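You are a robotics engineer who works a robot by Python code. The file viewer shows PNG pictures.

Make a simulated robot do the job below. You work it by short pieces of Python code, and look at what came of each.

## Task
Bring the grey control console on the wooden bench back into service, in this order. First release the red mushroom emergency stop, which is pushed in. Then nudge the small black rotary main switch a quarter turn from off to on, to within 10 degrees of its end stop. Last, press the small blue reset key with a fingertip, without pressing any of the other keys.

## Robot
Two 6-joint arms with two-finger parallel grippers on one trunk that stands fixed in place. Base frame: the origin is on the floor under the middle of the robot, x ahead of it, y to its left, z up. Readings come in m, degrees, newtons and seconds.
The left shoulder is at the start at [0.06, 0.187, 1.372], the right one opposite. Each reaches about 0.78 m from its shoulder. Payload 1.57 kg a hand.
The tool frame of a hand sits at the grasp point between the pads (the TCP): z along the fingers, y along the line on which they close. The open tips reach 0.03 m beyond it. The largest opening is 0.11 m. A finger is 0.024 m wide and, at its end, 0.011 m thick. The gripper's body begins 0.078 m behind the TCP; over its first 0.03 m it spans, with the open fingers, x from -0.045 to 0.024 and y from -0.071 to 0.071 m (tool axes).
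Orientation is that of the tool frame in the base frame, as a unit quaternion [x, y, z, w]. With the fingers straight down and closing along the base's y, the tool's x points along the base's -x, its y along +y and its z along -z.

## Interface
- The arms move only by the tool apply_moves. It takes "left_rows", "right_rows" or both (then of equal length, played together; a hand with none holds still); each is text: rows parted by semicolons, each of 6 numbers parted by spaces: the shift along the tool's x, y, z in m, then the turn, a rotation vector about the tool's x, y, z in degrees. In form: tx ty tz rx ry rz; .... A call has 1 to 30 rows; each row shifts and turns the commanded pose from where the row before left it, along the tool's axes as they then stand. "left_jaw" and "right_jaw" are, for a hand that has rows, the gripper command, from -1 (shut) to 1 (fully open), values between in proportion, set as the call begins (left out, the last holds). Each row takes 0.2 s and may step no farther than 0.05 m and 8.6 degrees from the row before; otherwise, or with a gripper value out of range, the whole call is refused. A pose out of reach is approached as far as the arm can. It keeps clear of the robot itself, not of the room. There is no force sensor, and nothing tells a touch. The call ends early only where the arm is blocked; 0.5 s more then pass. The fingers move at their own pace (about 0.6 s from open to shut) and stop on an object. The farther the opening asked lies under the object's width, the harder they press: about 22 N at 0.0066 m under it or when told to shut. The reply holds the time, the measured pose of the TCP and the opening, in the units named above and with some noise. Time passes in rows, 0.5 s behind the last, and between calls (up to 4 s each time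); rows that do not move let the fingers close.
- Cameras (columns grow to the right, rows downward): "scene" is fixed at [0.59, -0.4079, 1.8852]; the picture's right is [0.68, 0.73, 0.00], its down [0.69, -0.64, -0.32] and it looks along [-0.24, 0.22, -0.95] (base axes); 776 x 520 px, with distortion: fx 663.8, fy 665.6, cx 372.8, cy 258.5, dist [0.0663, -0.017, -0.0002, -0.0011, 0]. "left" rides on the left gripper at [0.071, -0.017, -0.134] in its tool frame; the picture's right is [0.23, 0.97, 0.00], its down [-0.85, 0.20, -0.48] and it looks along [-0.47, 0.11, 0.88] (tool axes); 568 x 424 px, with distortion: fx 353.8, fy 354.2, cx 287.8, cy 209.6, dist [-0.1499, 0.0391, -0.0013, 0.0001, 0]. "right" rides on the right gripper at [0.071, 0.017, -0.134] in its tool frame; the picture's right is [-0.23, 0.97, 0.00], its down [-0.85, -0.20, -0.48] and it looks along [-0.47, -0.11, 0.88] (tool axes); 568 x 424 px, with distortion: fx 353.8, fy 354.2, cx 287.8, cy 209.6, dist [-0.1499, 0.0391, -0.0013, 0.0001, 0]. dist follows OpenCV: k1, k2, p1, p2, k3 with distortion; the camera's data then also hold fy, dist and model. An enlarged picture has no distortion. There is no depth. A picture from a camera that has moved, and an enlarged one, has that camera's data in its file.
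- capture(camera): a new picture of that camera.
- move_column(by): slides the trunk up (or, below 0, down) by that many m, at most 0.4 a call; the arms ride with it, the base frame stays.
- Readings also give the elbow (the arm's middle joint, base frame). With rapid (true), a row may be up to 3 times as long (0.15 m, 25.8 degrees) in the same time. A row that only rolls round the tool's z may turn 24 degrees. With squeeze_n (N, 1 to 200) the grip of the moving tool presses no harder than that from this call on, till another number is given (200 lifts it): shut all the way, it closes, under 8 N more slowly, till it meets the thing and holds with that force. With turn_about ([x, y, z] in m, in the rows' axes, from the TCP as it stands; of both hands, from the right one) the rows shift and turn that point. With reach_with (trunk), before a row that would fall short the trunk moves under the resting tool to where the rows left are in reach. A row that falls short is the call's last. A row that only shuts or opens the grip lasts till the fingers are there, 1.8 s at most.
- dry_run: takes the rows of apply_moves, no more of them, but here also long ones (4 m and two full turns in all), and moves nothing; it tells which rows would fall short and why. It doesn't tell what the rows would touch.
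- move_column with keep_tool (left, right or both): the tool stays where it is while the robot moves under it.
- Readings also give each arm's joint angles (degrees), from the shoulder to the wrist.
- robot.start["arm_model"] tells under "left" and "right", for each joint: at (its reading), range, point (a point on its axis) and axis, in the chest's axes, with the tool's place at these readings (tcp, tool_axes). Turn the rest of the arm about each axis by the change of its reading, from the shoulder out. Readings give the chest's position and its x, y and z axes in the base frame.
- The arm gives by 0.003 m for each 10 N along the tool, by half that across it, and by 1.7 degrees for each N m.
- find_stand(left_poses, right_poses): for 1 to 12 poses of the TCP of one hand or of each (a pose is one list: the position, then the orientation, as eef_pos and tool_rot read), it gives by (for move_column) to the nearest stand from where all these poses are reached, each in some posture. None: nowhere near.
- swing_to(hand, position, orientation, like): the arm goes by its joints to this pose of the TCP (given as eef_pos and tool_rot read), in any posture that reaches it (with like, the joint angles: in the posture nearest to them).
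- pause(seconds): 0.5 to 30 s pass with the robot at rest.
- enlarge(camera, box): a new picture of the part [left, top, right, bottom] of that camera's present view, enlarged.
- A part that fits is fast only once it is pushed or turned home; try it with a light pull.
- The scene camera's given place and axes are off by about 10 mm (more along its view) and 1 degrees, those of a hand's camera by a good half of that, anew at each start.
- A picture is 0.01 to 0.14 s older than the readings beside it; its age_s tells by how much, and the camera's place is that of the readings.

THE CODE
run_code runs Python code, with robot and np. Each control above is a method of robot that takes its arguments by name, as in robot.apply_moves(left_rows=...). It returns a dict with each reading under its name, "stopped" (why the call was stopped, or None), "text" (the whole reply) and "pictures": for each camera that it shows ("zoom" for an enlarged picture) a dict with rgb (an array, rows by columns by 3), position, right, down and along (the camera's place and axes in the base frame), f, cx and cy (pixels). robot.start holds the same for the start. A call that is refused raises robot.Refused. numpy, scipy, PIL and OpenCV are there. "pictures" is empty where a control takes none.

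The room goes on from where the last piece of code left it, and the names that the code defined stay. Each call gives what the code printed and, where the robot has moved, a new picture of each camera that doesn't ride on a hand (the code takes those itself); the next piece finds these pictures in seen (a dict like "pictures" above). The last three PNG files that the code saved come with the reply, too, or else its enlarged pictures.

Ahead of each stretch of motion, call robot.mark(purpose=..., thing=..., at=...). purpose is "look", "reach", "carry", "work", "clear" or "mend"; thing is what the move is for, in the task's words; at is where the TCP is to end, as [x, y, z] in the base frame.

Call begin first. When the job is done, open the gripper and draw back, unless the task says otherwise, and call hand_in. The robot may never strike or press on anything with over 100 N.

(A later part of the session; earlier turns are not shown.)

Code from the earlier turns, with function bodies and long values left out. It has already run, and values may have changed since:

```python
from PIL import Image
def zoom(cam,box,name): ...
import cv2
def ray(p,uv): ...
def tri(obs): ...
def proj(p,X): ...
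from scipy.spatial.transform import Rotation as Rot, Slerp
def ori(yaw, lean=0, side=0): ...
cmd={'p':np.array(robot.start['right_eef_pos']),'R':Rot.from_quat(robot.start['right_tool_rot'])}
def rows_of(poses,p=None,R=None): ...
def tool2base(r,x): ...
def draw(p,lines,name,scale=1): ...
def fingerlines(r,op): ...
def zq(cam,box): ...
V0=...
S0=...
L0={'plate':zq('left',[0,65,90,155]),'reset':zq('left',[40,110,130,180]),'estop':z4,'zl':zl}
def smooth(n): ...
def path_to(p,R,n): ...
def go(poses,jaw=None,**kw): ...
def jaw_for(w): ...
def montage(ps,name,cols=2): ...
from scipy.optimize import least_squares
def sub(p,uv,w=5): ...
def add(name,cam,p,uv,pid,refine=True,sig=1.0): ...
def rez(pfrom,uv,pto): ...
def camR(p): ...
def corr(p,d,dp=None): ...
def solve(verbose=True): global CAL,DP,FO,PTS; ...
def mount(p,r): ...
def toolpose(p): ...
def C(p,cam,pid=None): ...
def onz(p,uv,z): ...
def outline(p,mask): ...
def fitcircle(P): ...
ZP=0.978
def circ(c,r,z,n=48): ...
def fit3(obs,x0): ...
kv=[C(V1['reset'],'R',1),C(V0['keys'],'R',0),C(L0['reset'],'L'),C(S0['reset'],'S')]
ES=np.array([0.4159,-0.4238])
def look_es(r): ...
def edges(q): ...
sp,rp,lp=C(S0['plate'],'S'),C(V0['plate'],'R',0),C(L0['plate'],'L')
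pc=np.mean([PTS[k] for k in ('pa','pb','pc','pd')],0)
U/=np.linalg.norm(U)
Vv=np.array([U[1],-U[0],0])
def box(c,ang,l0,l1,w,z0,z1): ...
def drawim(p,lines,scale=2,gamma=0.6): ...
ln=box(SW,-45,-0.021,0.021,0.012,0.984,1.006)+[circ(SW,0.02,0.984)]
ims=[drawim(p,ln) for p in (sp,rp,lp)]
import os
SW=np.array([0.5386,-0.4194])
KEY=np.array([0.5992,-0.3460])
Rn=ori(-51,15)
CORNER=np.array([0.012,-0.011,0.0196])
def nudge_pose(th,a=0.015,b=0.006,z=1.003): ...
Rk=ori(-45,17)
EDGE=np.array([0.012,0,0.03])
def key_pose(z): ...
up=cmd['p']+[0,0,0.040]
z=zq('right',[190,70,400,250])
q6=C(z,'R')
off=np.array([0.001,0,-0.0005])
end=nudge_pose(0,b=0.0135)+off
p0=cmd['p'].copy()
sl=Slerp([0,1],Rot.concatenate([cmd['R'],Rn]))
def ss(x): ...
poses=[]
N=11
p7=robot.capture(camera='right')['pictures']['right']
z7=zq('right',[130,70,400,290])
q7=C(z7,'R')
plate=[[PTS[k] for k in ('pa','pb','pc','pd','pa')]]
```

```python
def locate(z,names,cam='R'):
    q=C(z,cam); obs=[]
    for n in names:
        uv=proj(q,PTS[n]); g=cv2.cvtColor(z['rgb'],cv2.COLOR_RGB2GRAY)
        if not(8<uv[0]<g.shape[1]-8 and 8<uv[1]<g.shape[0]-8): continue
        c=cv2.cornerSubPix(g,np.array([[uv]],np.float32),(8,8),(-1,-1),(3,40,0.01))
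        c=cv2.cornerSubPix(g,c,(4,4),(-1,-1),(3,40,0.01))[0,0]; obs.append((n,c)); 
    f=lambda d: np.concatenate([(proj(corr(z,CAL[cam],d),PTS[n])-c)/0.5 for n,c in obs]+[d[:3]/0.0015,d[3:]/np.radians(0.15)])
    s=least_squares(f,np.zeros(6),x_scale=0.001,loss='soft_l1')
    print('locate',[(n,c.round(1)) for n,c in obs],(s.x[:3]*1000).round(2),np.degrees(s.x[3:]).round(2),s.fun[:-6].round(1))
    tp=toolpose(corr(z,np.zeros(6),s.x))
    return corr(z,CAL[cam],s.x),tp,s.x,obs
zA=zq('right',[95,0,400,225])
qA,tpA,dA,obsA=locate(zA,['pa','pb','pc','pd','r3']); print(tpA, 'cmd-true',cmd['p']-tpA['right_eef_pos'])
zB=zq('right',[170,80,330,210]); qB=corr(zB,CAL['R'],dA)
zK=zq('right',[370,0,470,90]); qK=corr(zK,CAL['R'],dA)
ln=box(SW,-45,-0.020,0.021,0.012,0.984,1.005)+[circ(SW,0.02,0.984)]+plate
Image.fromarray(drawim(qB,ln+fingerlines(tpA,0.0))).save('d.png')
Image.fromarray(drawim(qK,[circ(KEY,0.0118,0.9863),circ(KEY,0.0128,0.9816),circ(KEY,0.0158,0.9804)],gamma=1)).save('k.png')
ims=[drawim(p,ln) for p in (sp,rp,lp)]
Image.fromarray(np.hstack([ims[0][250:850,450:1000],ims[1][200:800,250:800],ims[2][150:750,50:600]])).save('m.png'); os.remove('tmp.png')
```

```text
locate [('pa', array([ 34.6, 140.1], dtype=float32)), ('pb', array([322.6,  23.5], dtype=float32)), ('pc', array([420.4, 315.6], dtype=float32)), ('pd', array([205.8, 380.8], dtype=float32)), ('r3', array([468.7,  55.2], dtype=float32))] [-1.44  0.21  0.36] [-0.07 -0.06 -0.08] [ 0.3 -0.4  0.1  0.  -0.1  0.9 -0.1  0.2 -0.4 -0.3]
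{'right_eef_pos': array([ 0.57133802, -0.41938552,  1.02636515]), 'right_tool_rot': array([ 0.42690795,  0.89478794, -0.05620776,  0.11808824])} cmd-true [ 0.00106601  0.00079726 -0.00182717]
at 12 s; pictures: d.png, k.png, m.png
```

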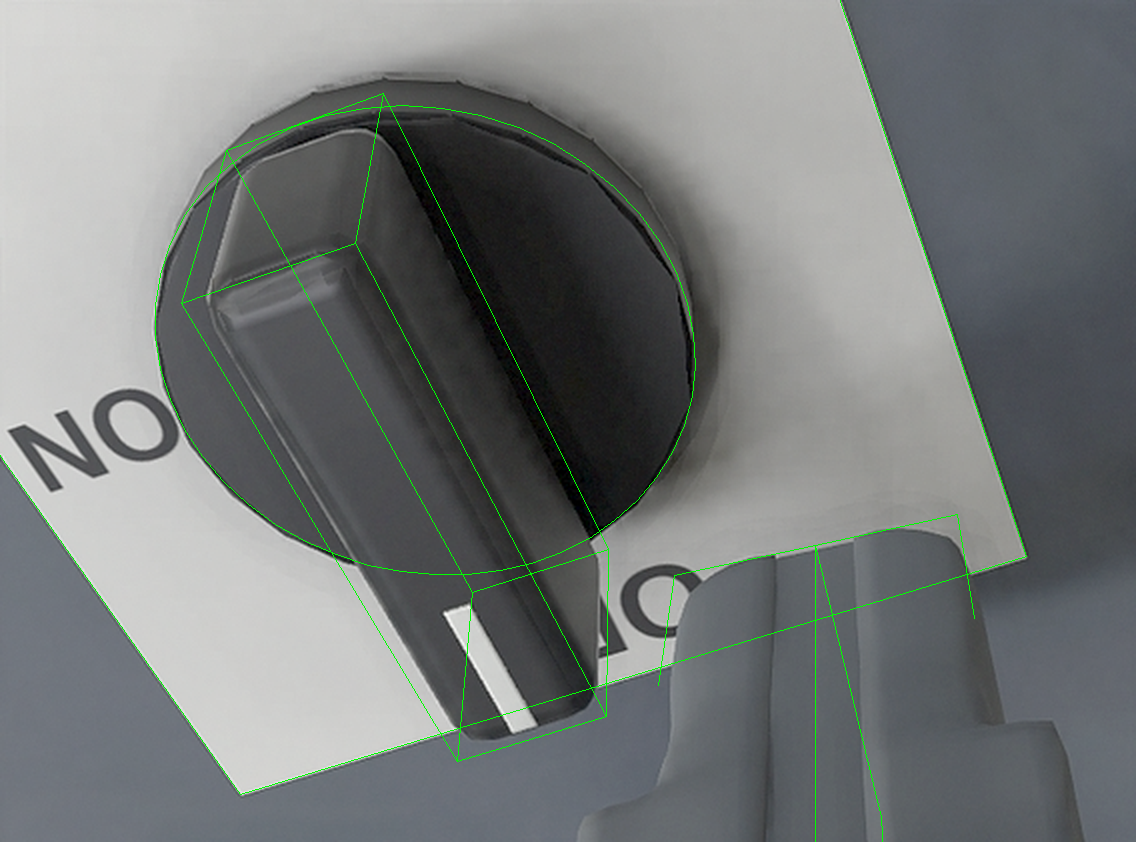

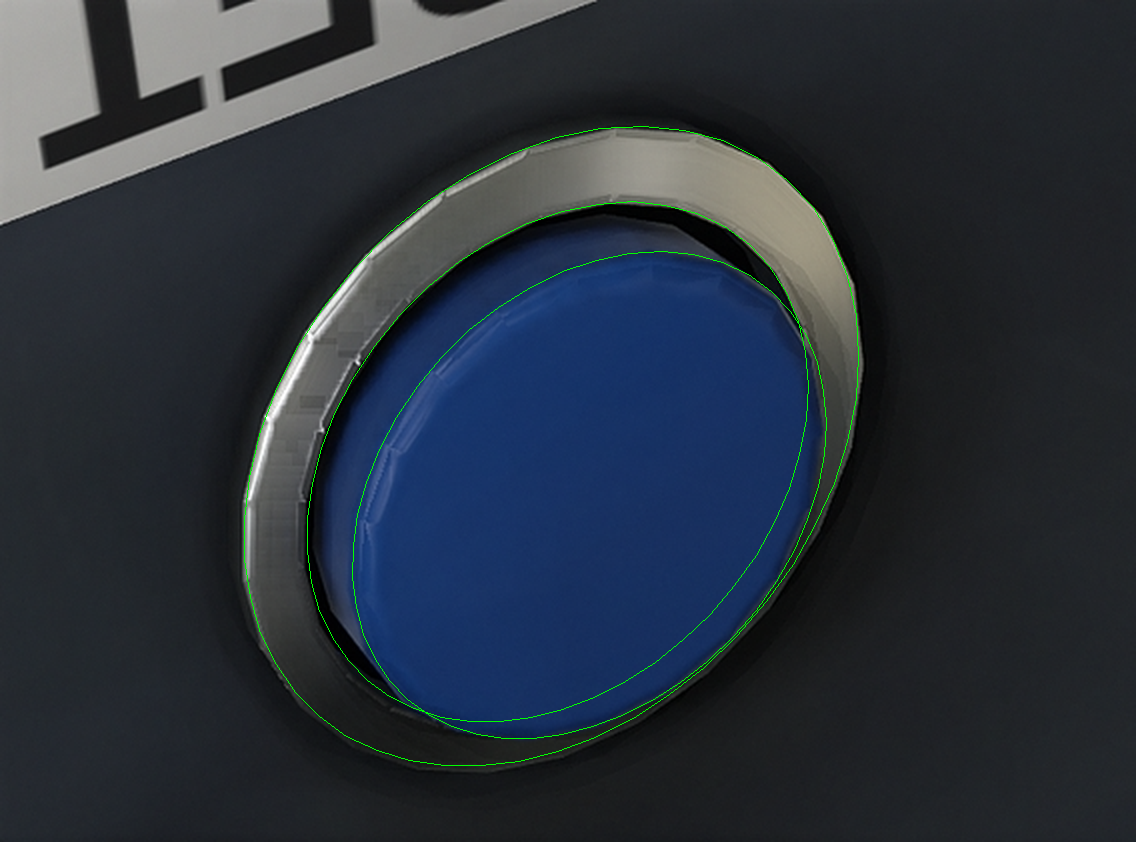

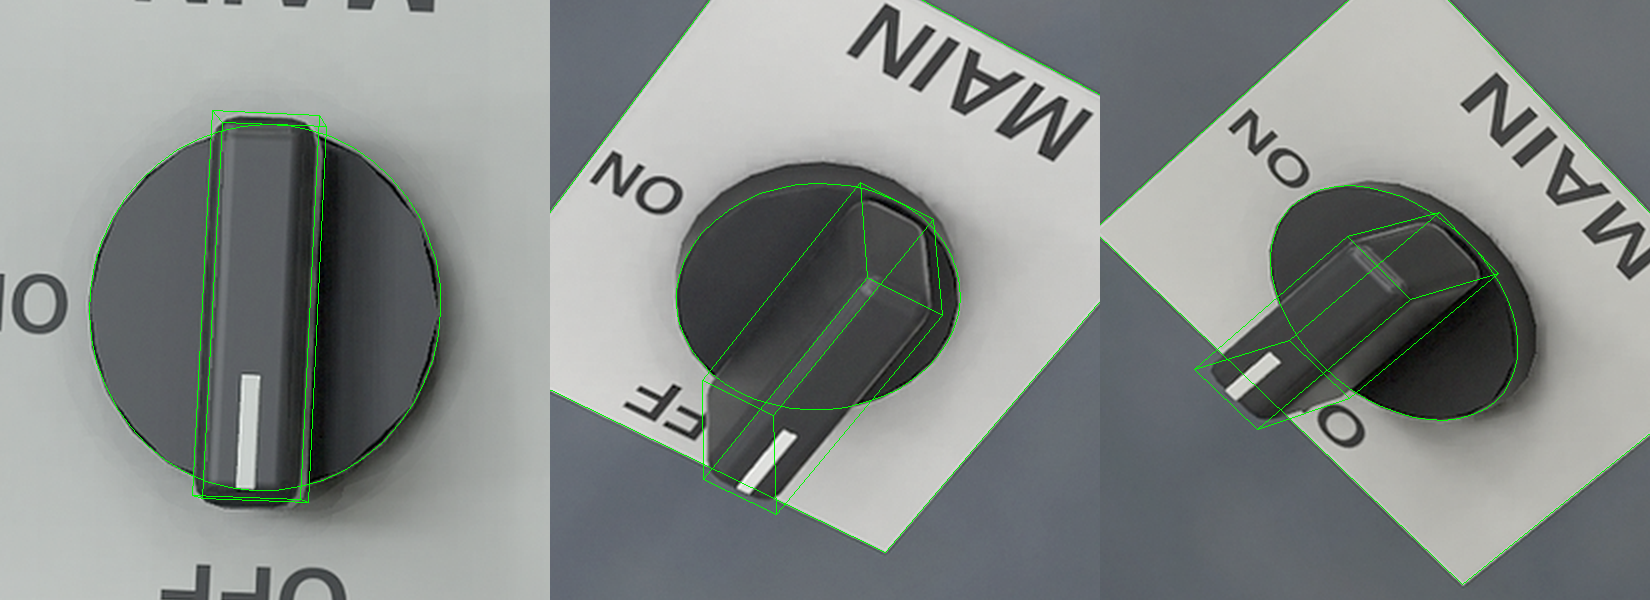

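```python
off=np.array([0.001,0.0008,-0.001])
poses=[(nudge_pose(0,a=0.0142,b=0.0105)+off,Rn),(nudge_pose(0,a=0.0135,b=0.006)+off,Rn)]
for th in [16,32,48,63,76,86,92]:
    poses.append((nudge_pose(th,a=0.0135,b=0.0055)+off,Rn))
robot.mark(purpose='work',thing='small black rotary main switch',at=[float(v) for v in poses[-1][0]])
r8=go(poses)
def look_sw(ang=-135):
    zA=zq('right',[130,20,460,265]); qA,tp,d,obs=locate(zA,['pa','pb','pc','pd','r3']); print(tp,'cmd-true',cmd['p']-tp['right_eef_pos'])
    uv=proj(corr(robot.capture(camera='right')['pictures']['right'],CAL['R'],d),[*SW,0.997])
    zB=zq('right',[int(uv[0]-80),int(max(uv[1]-60,0)),int(uv[0]+80),int(uv[1]+60)]); qB=corr(zB,CAL['R'],d)
    Image.fromarray(drawim(qB,box(SW,ang,-0.020,0.021,0.012,0.984,1.005)+[circ(SW,0.02,0.984)]+plate)).save('d.png'); os.remove('tmp.png')
    Image.fromarray(qB['rgb']).save('e.png')
    return qB,tp
q8,tp8=look_sw()
```

```text
stopped None t 14.2 pos [0.548, -0.4315, 1.0232] err mm [ 1.9 -1.5 -0.8] rot err [-0.08 -0.23  0.01] open 0.0 j [23.5, 74.6, 0.0, 60.8, -13.2, 31.5, 37.9] chest [0.0026, -0.0028, 1.3713]
locate [('pa', array([72.5, 91.1], dtype=float32)), ('pc', array([407.8, 254.4], dtype=float32)), ('pd', array([202.3, 315.5], dtype=float32)), ('r3', array([483.4,  11.6], dtype=float32))] [-0.49 -0.2  -0.28] [ 0.   -0.04 -0.11] [ 0.1 -0.2  0.   0.5 -0.1 -0.2 -0.1 -0. ]
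{'right_eef_pos': array([ 0.54595027, -0.43183147,  1.02490871]), 'right_tool_rot': array([ 0.4266105 ,  0.89448807, -0.05647396,  0.12126523])} cmd-true [ 0.00018831  0.00185422 -0.00087074]
at 14 s; pictures: scene, d.png, e.png
```

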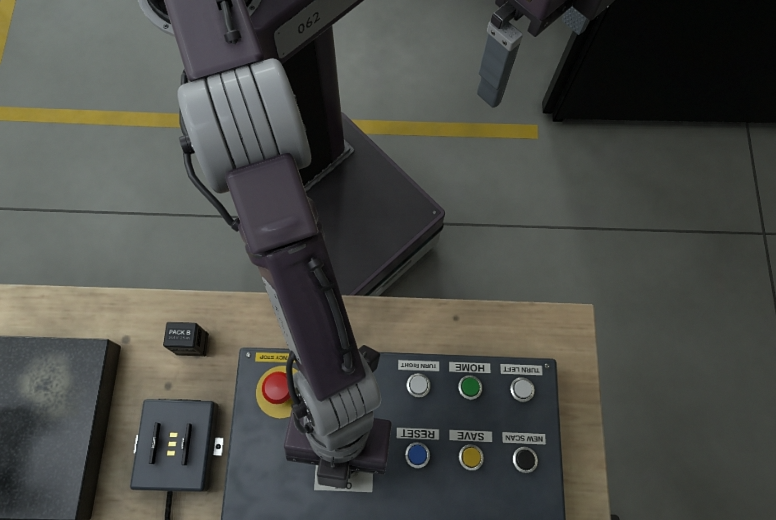

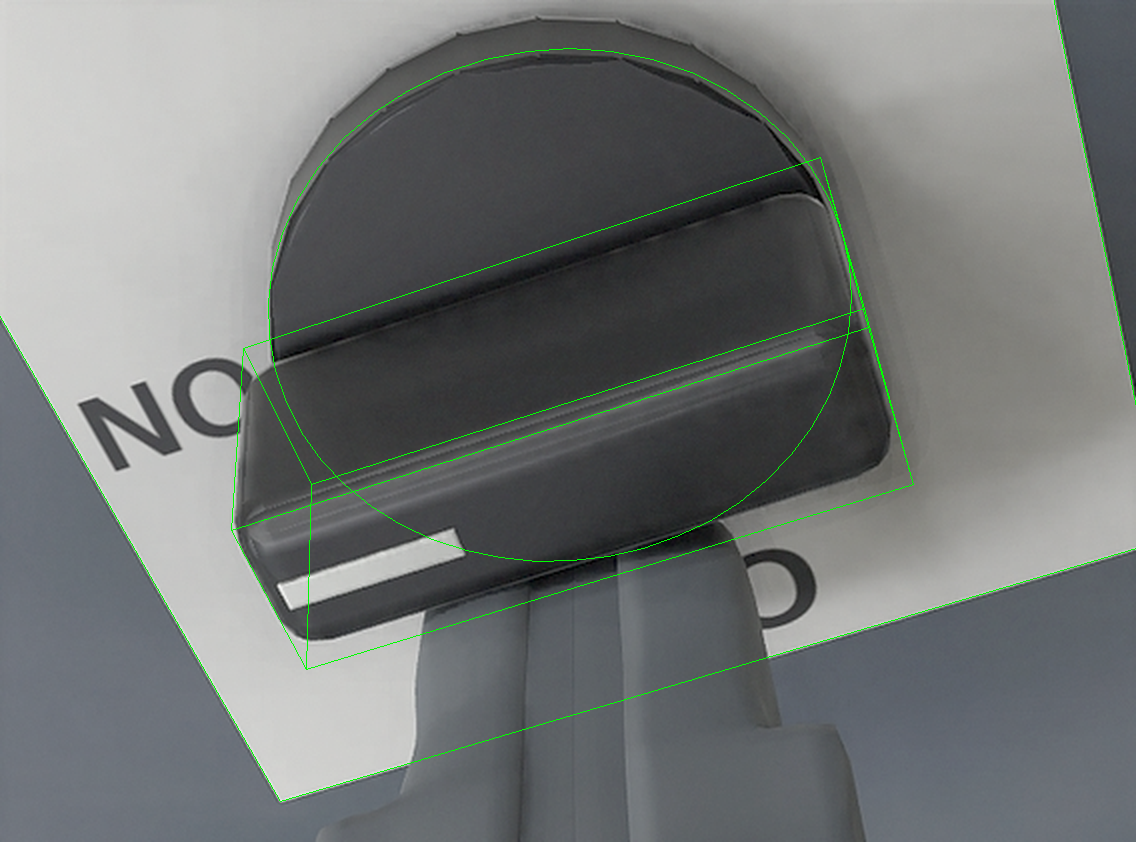

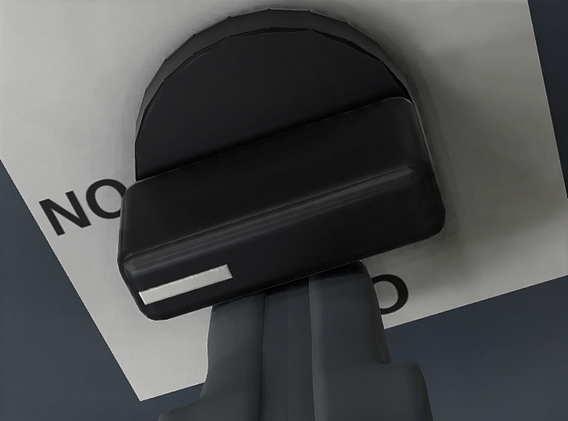

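```python
p0=cmd['p'].copy(); R0=cmd['R']
away=p0+0.007*Vv+[0,0,0.012]
hov=key_pose(0.9985)+off
sl=Slerp([0,1],Rot.concatenate([R0,Rk]))
poses=[(p0+0.004*Vv+[0,0,0.003],R0),(away+0.002*U,R0)]
N=7
for i in range(1,N+1):
    s=ss((i+0.7)/(N+0.7)); p=away+(hov-away)*s
    p[2]+=0.014*np.sin(np.pi*s)
    poses.append((p,sl(s)))
for p,R in poses: print(((p-off+R.apply([0.012,0,0.03])-np.array([*SW,0]))@np.array([U,Vv,[0,0,1]]).T).round(3))
robot.mark(purpose='reach',thing='small blue reset key',at=[float(v) for v in hov])
r9=go(poses)
p9=robot.capture(camera='right')['pictures']['right']
Image.fromarray(p9['rgb']).resize((1136,848),Image.LANCZOS).save('r9.png')
zA=zq('right',[20,10,400,290]); qA,tp9,d9,obs=locate(zA,['pa','pb','pc','r1','r2','r3','r4']); print(tp9,'cmd-true',cmd['p']-tp9['right_eef_pos'])
Image.fromarray(drawim(qA,box(SW,-135,-0.020,0.021,0.012,0.984,1.005)+[circ(KEY,0.0118,0.9863),circ(KEY,0.0158,0.9804)]+plate+fingerlines(tp9,0),gamma=0.8)).save('d.png'); os.remove('tmp.png')
print('edge',tool2base(tp9,EDGE),KEY)
```

```text
[-0.003  0.013  0.996]
[-1.000e-03  1.600e-02  1.005e+00]
[0.009 0.013 1.009]
[0.025 0.009 1.014]
[0.043 0.004 1.016]
[ 6.200e-02 -1.000e-03  1.013e+00]
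[ 0.078 -0.005  1.007]
[ 0.09  -0.008  1.001]
[ 0.095 -0.009  0.998]
stopped None t 16.3 pos [0.6038, -0.3462, 1.0303] err mm [1.7 0.9 0.6] rot err [-0.17  0.25 -0.24] open 0.0 j [12.3, 78.5, 0.0, 50.5, -15.5, 37.7, 44.2] chest [0.0023, -0.002, 1.3713]
locate [('pa', array([ 24.3, 203.7], dtype=float32)), ('pb', array([215.8, 155.6], dtype=float32)), ('pc', array([307.1, 316.3], dtype=float32)), ('r1', array([462.5, 106.1], dtype=float32)), ('r2', array([467.9, 142.1], dtype=float32)), ('r3', array([315.2, 178.6], dtype=float32)), ('r4', array([301.5, 146.3], dtype=float32))] [-0.69 -0.5   1.02] [-0.06 -0.08 -0.08] [ 0.1 -0.3  0.2 -0.1  0.1  1.1  0.2 -0.2 -0.3  0.4 -0.3  0.   0.  -0.4]
{'right_eef_pos': array([ 0.60130157, -0.34708094,  1.03047697]), 'right_tool_rot': array([ 0.38085687,  0.91264463, -0.06025623,  0.1356356 ])} cmd-true [ 8.10799673e-04 -3.14371545e-05 -7.79367852e-04]
edge [ 0.59927464 -0.34533402  0.99827697] [ 0.5992 -0.346 ]
at 16 s; pictures: scene, r9.png, d.png
```

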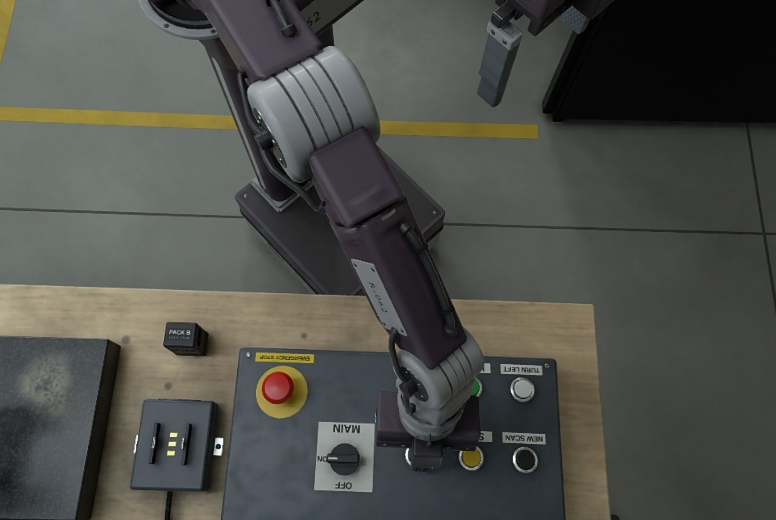

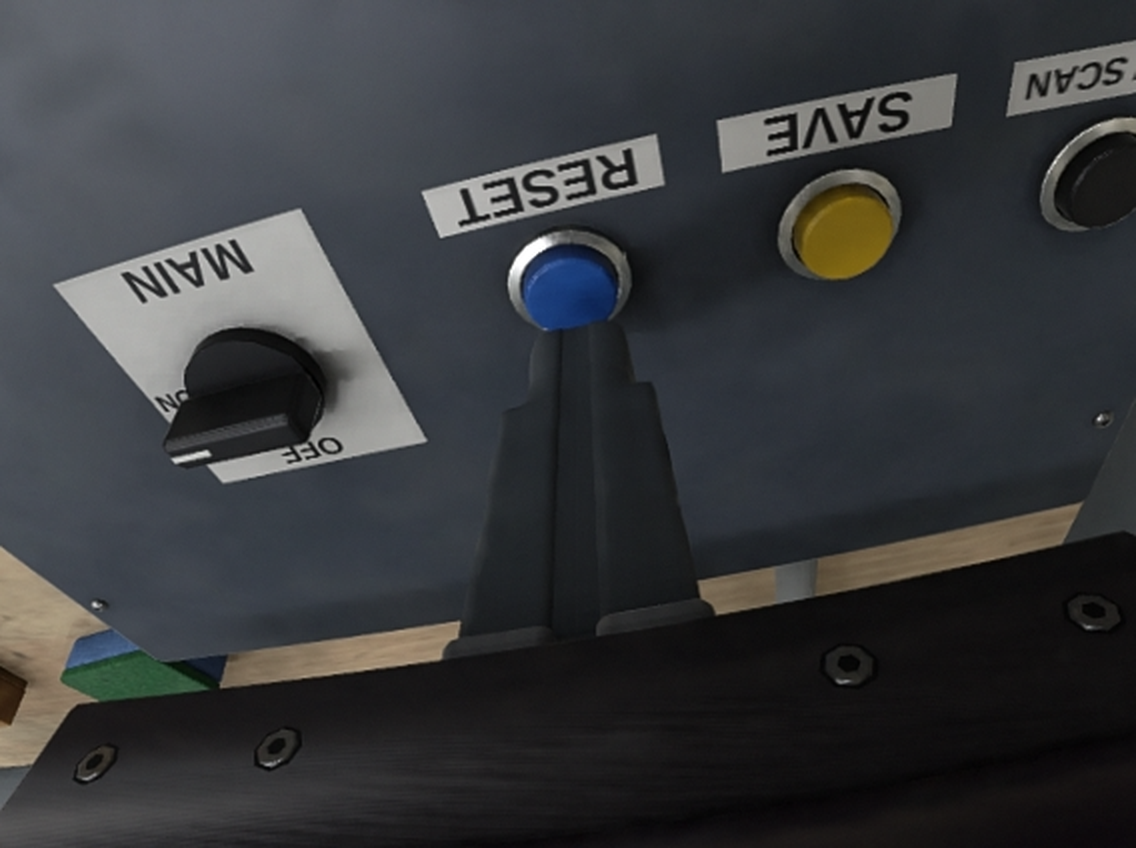

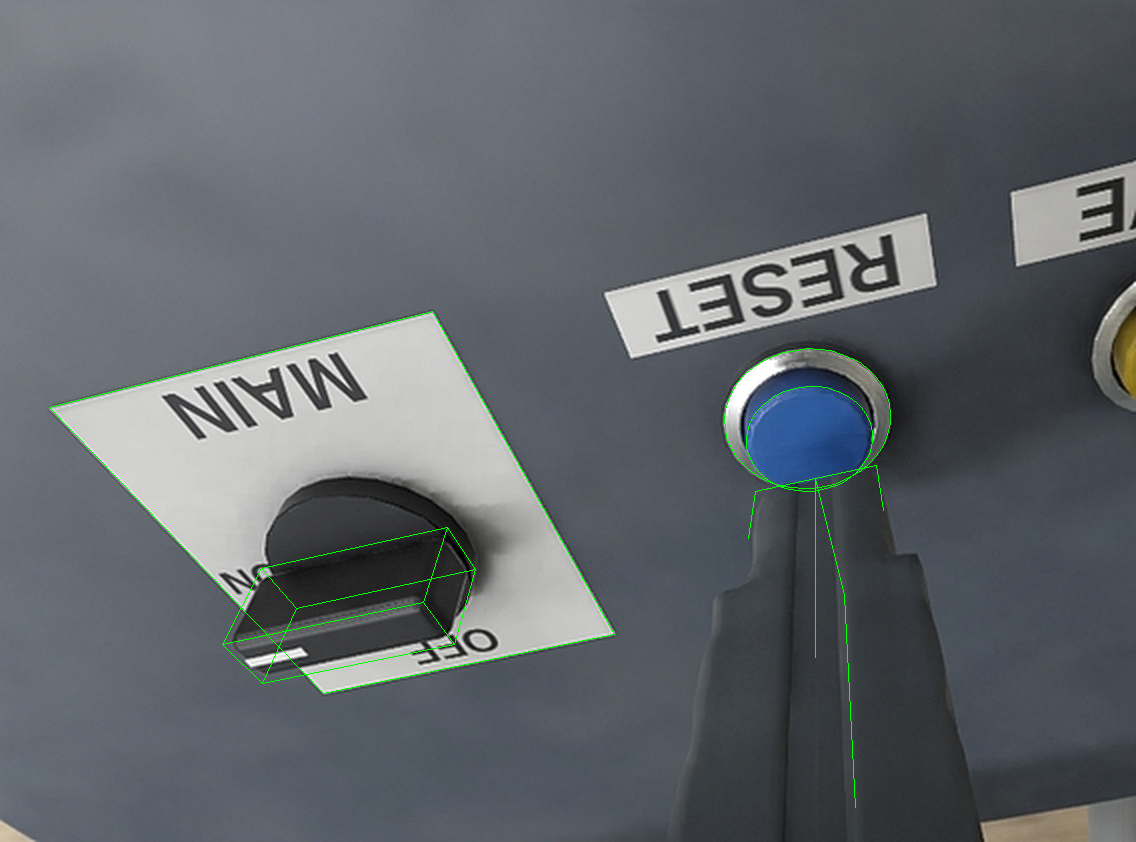

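```python
def sw_angle():
    z=zq('scene',[305,425,385,495]); q=C(z,'S'); im=z['rgb'].astype(float).mean(2)
    uv=proj(q,[*(SW-0.014*U[:2]),1.005]); m=np.zeros(im.shape,np.uint8); x,y=int(uv[0]),int(uv[1]); m[y-25:y+25,x-42:x+42]=1
    ys,xs=np.where((im>130)&(m>0)); P=np.array([onz(q,(a,b),1.005) for a,b in zip(xs,ys)])[:,:2]
    c=P.mean(0); v=np.linalg.svd(P-c,full_matrices=False)[2][0]; v=v*np.sign(v@(c-SW))
    a1=np.degrees(np.arctan2(v[1],v[0])); a2=np.degrees(np.arctan2(*(c-SW)[::-1])); Image.fromarray(z['rgb']).save('sw.png')
    return round(-44.96-a1,1),round(-44.96-a2,1),len(P)
ang=sw_angle(); print('turn from OFF',ang)
assert abs(ang[0]-90)<6
kb=zq('right',[235,95,335,185])
tgt=cmd['p']+[0,-0.0004,-0.0185]
robot.mark(purpose='work',thing='small blue reset key',at=[float(v) for v in tgt])
r10=go(path_to(tgt,cmd['R'],5))
zA=zq('right',[20,10,400,290]); qA,tp10,d10,obs=locate(zA,['pa','pb','pc','r1','r2','r3','r4']); print('cmd-true',cmd['p']-tp10['right_eef_pos'],'edge',tool2base(tp10,EDGE))
ka=zq('right',[235,115,335,205]); montage([kb,ka],'m.png')
```

```text
turn from OFF (np.float64(89.8), np.float64(89.7), 838)
stopped None t 17.6 pos [0.6023, -0.3472, 1.0133] err mm [0.2 0.3 2.1] rot err [-0.05  0.2  -0.33] open 0.0 j [12.5, 81.7, 0.0, 47.6, -15.4, 37.2, 44.1] chest [0.0017, 0.0001, 1.3717]
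locate [('pb', array([206.7, 180.4], dtype=float32)), ('pc', array([305.7, 343.2], dtype=float32)), ('r1', array([473.4, 127.6], dtype=float32)), ('r2', array([478.4, 165.1], dtype=float32)), ('r3', array([314.2, 203.7], dtype=float32)), ('r4', array([299.3, 170.1], dtype=float32))] [-1.01 -0.38  1.38] [-0.07 -0.04 -0.06] [ 0.3 -0.3  0.1  0.7  0.2 -0.  -0.2  0.3 -0.4 -0.2  0.  -0.2]
cmd-true [ 0.00156239  0.00041278 -0.00285818] edge [ 0.59861304 -0.3461242   0.98185323]
at 18 s; pictures: scene, sw.png, m.png
```

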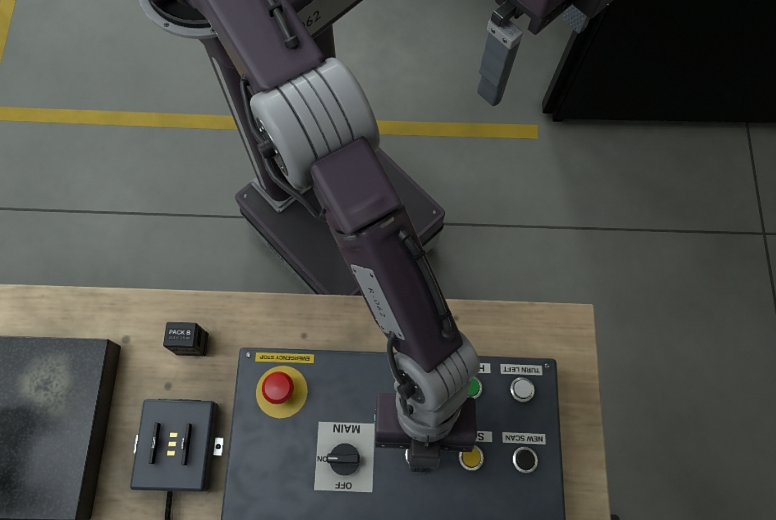

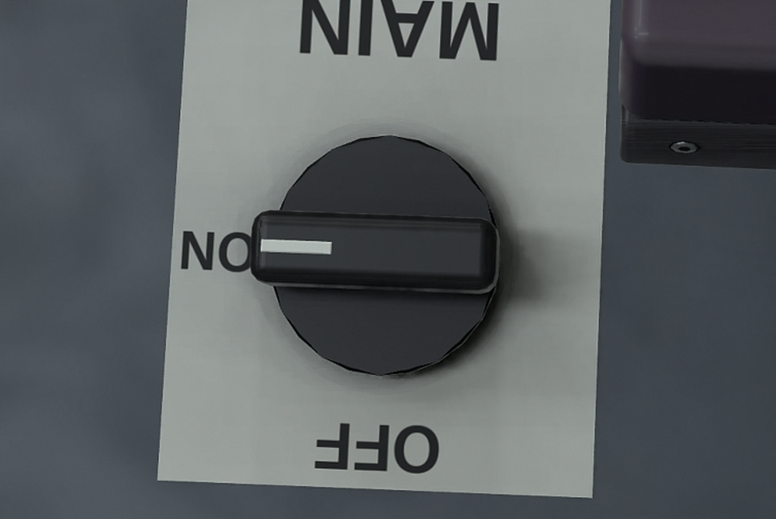

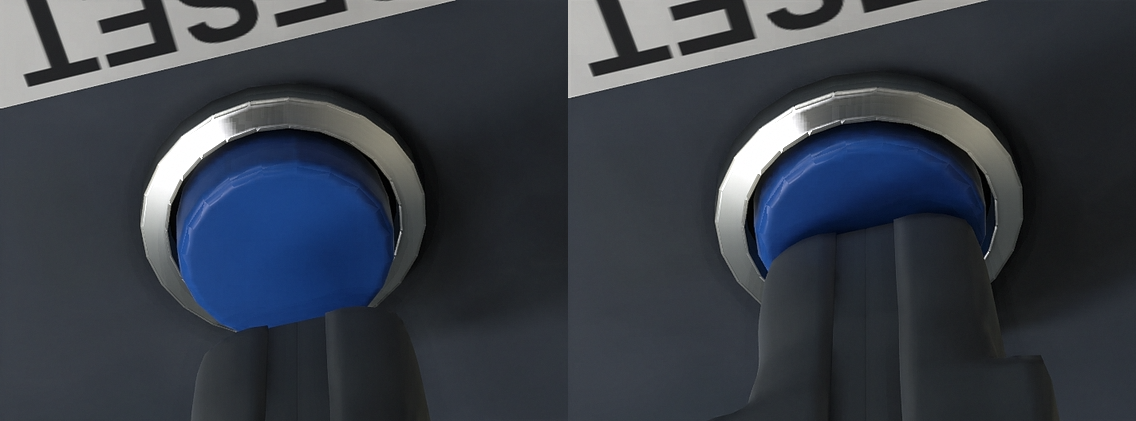

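```python
tgt=cmd['p']+[0,0,-0.003]
robot.mark(purpose='work',thing='small blue reset key',at=[float(v) for v in tgt])
r11=go(path_to(tgt,cmd['R'],2))
zA=zq('right',[20,10,400,290]); qA,tp11,d11,obs=locate(zA,['pa','pb','pc','r1','r2','r3','r4']); print('cmd-true',cmd['p']-tp11['right_eef_pos'],'edge',tool2base(tp11,EDGE))
kc=zq('right',[235,115,335,205]); montage([ka,kc],'m.png')
q=corr(kc,CAL['R'],d11)
Image.fromarray(drawim(q,[circ(KEY,0.0118,0.9863),circ(KEY,0.0118,0.9833),circ(KEY,0.0158,0.9804)],gamma=0.8)).save('d.png'); os.remove('tmp.png')
```

```text
stopped None t 18.2 pos [0.6028, -0.348, 1.0124] err mm [ 0.7 -0.5  4.2] rot err [-0.13 -0.01 -0.32] open 0.0 j [12.5, 82.1, 0.0, 47.2, -15.4, 37.3, 44.0] chest [0.0017, 0.0001, 1.3728]
locate [('pb', array([206.1, 181.5], dtype=float32)), ('pc', array([305.7, 344.4], dtype=float32)), ('r1', array([473.7, 128.5], dtype=float32)), ('r2', array([478.8, 165.9], dtype=float32)), ('r3', array([314.1, 204.8], dtype=float32)), ('r4', array([298.8, 171.3], dtype=float32))] [-1.06  0.11  1.24] [-0.07 -0.01 -0.01] [ 0.1  0.   0.2  0.6  0.2 -0.3 -0.3  0.3 -0.6 -0.1  0.3 -0.3]
cmd-true [ 0.00159274  0.00044701 -0.00519178] edge [ 0.59864726 -0.34617283  0.9811822 ]
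at 18 s; pictures: scene, m.png, d.png
```

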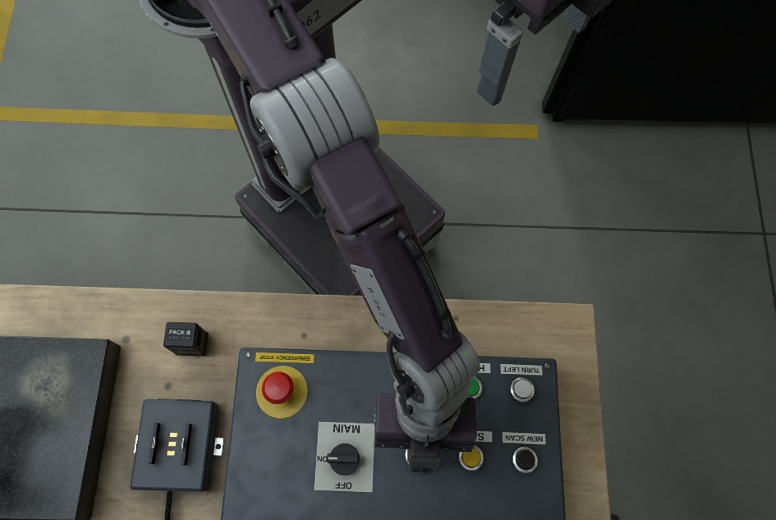

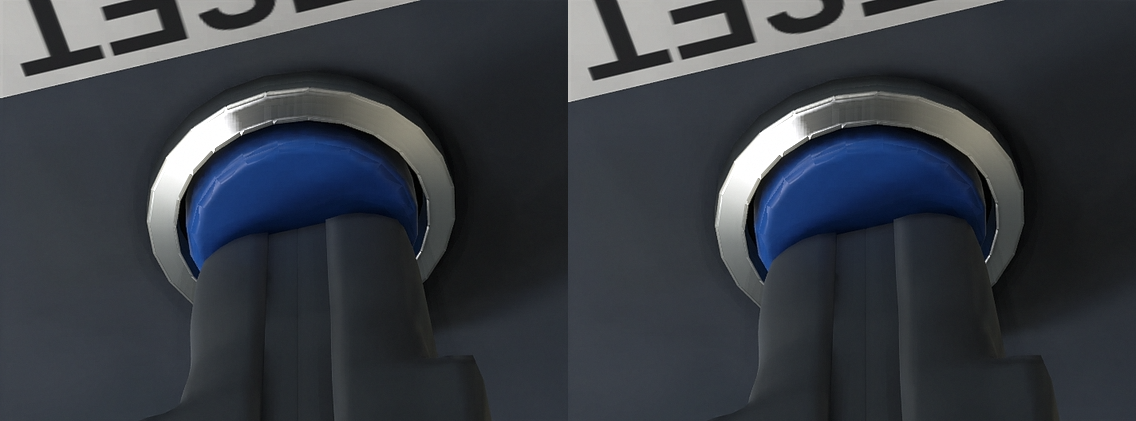

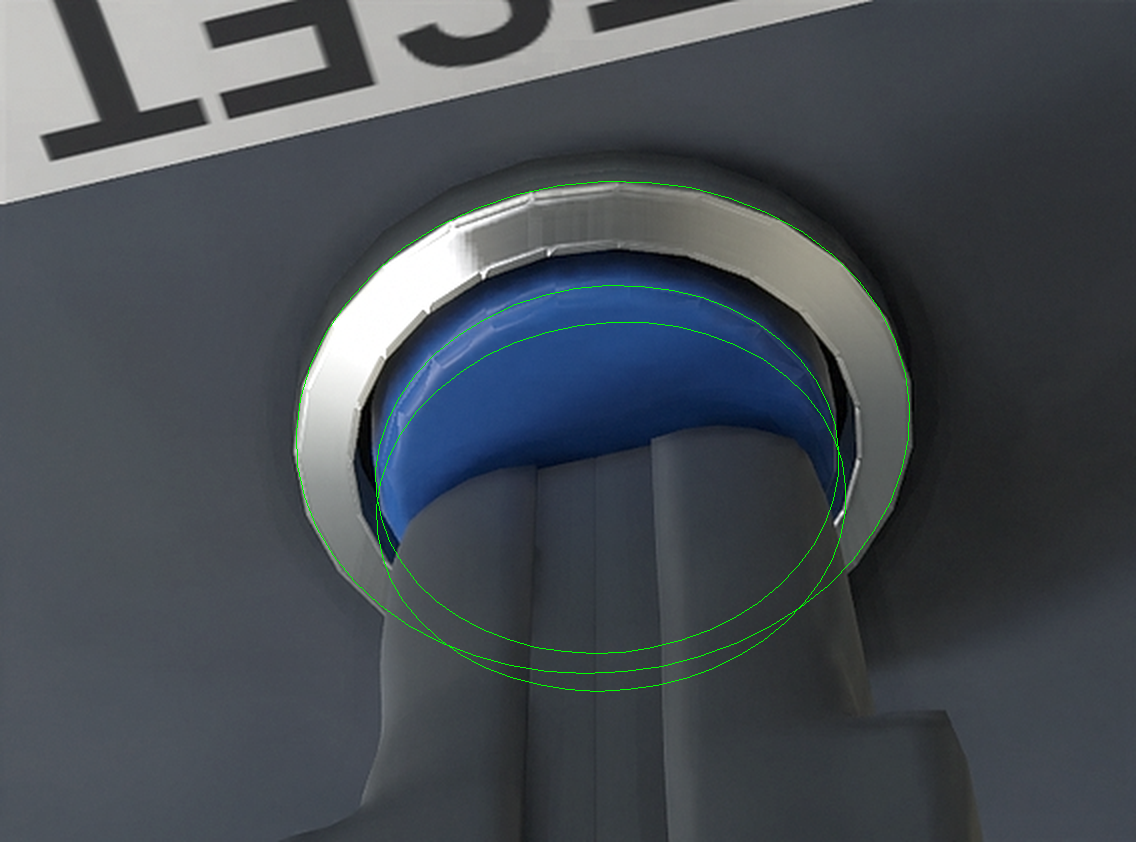

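```python
final=np.array([0.50,-0.33,1.19])
robot.mark(purpose='clear',thing='small blue reset key',at=[float(v) for v in final])
r12=go(path_to(cmd['p']+[0,0,0.05],cmd['R'],4))
r13=go(path_to(final,ori(-45,8),7),jaw=1)
print(sw_angle())
zf=zq('scene',[220,330,580,520]); Image.fromarray(zf['rgb']).save('fin.png')
pf=robot.capture(camera='right')['pictures']['right']; Image.fromarray(pf['rgb']).resize((1136,848),Image.LANCZOS).save('rf.png')
ze=zq('scene',[235,345,325,425]); q=C(ze,'S')
draw(q,[circ(ES,0.0208,1.0165),circ(ES,0.0159,1.0229),circ(ES,0.0349,ZP)],'d.png',1)
```

```text
stopped None t 19.5 pos [0.6013, -0.3483, 1.0601] err mm [-0.8 -0.8  1.9] rot err [-0.11  0.1  -0.22] open 0.0 j [12.4, 73.6, 0.0, 54.3, -15.0, 38.7, 43.5] chest [0.0025, -0.0021, 1.3717]
stopped None t 21.3 pos [0.5008, -0.3309, 1.1914] err mm [ 0.8 -0.9  1.4] rot err [-0.01  0.05 -0.16] open 0.1099 j [15.9, 41.5, 0.0, 87.1, -5.7, 44.5, 33.0] chest [0.0017, -0.0005, 1.3712]
(np.float64(89.8), np.float64(89.6), 840)
at 21 s; pictures: scene, fin.png, rf.png, d.png
```

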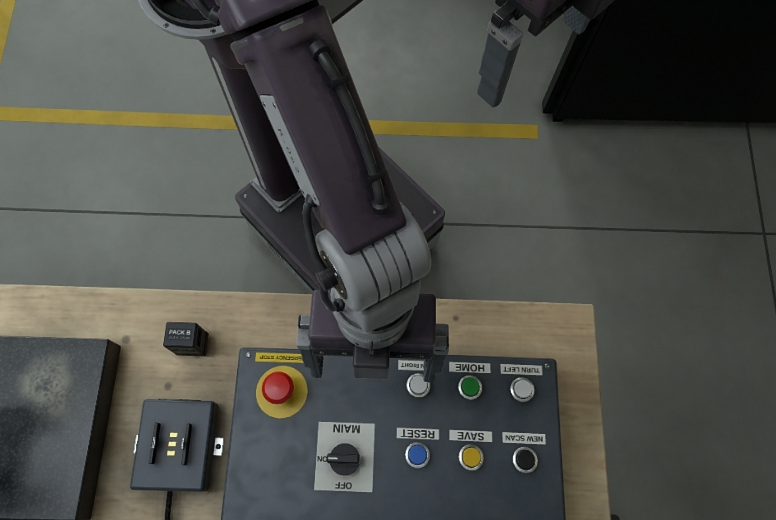

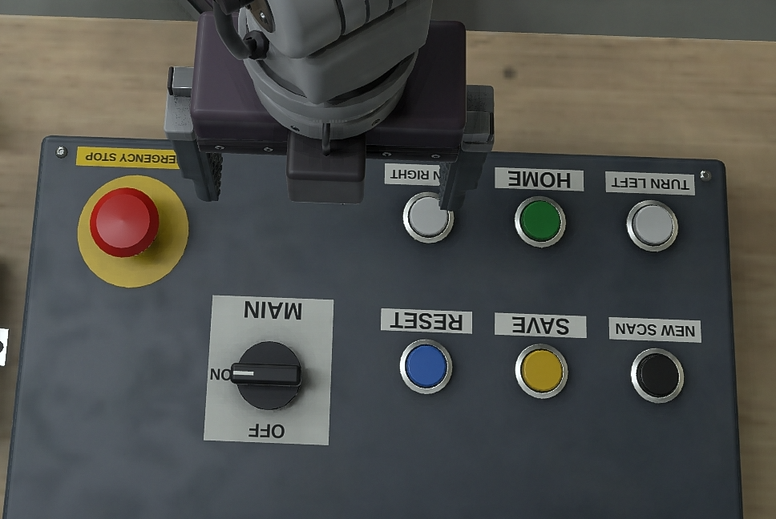

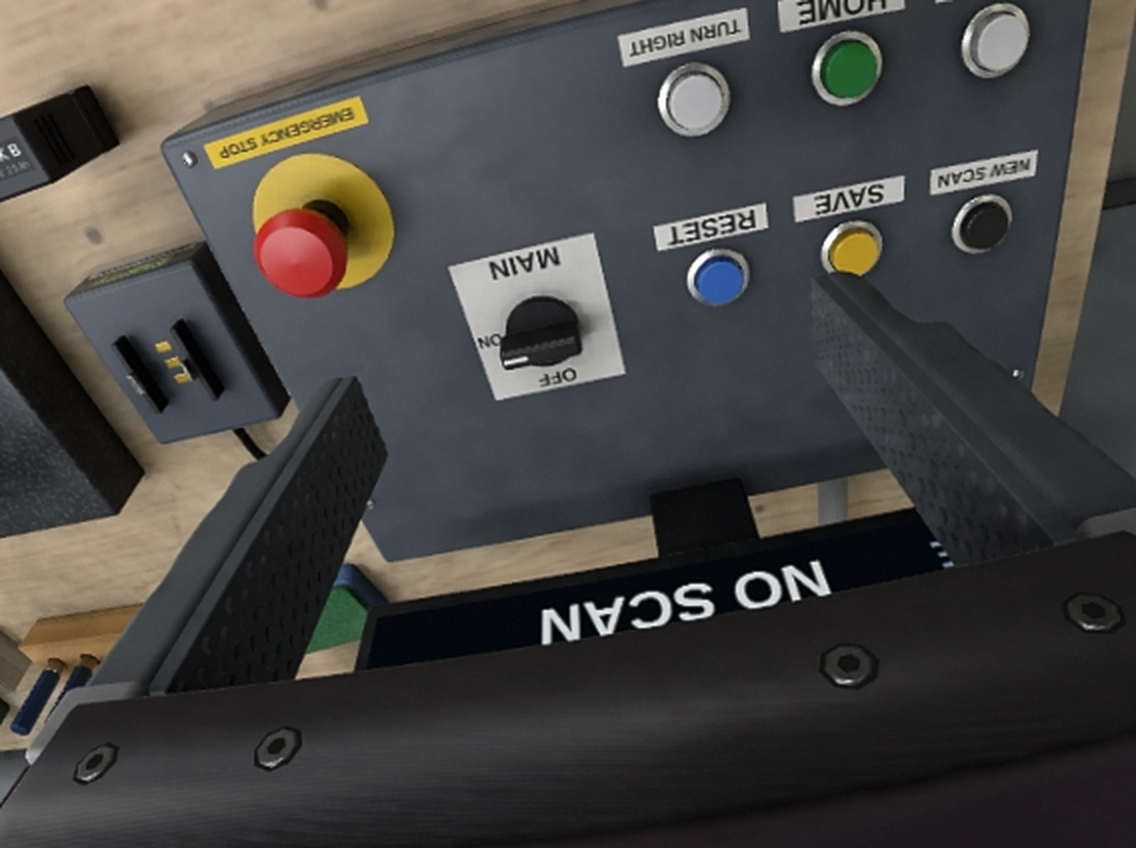

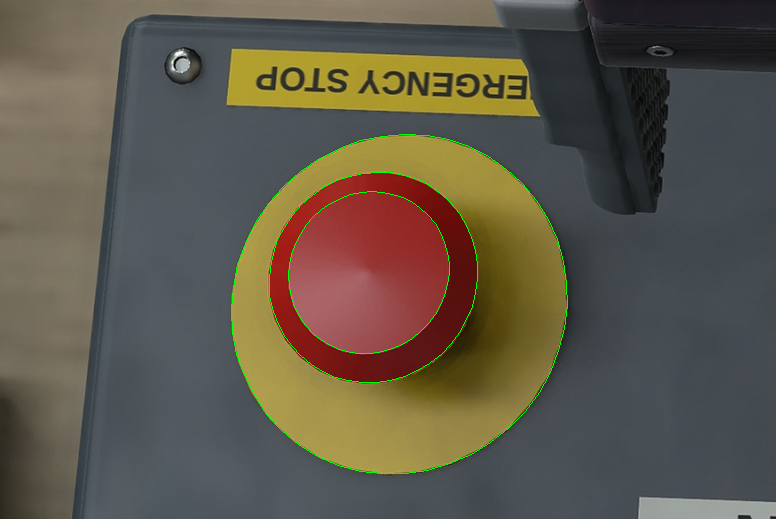

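Request:
hand_in()

```text
Handed in.
```

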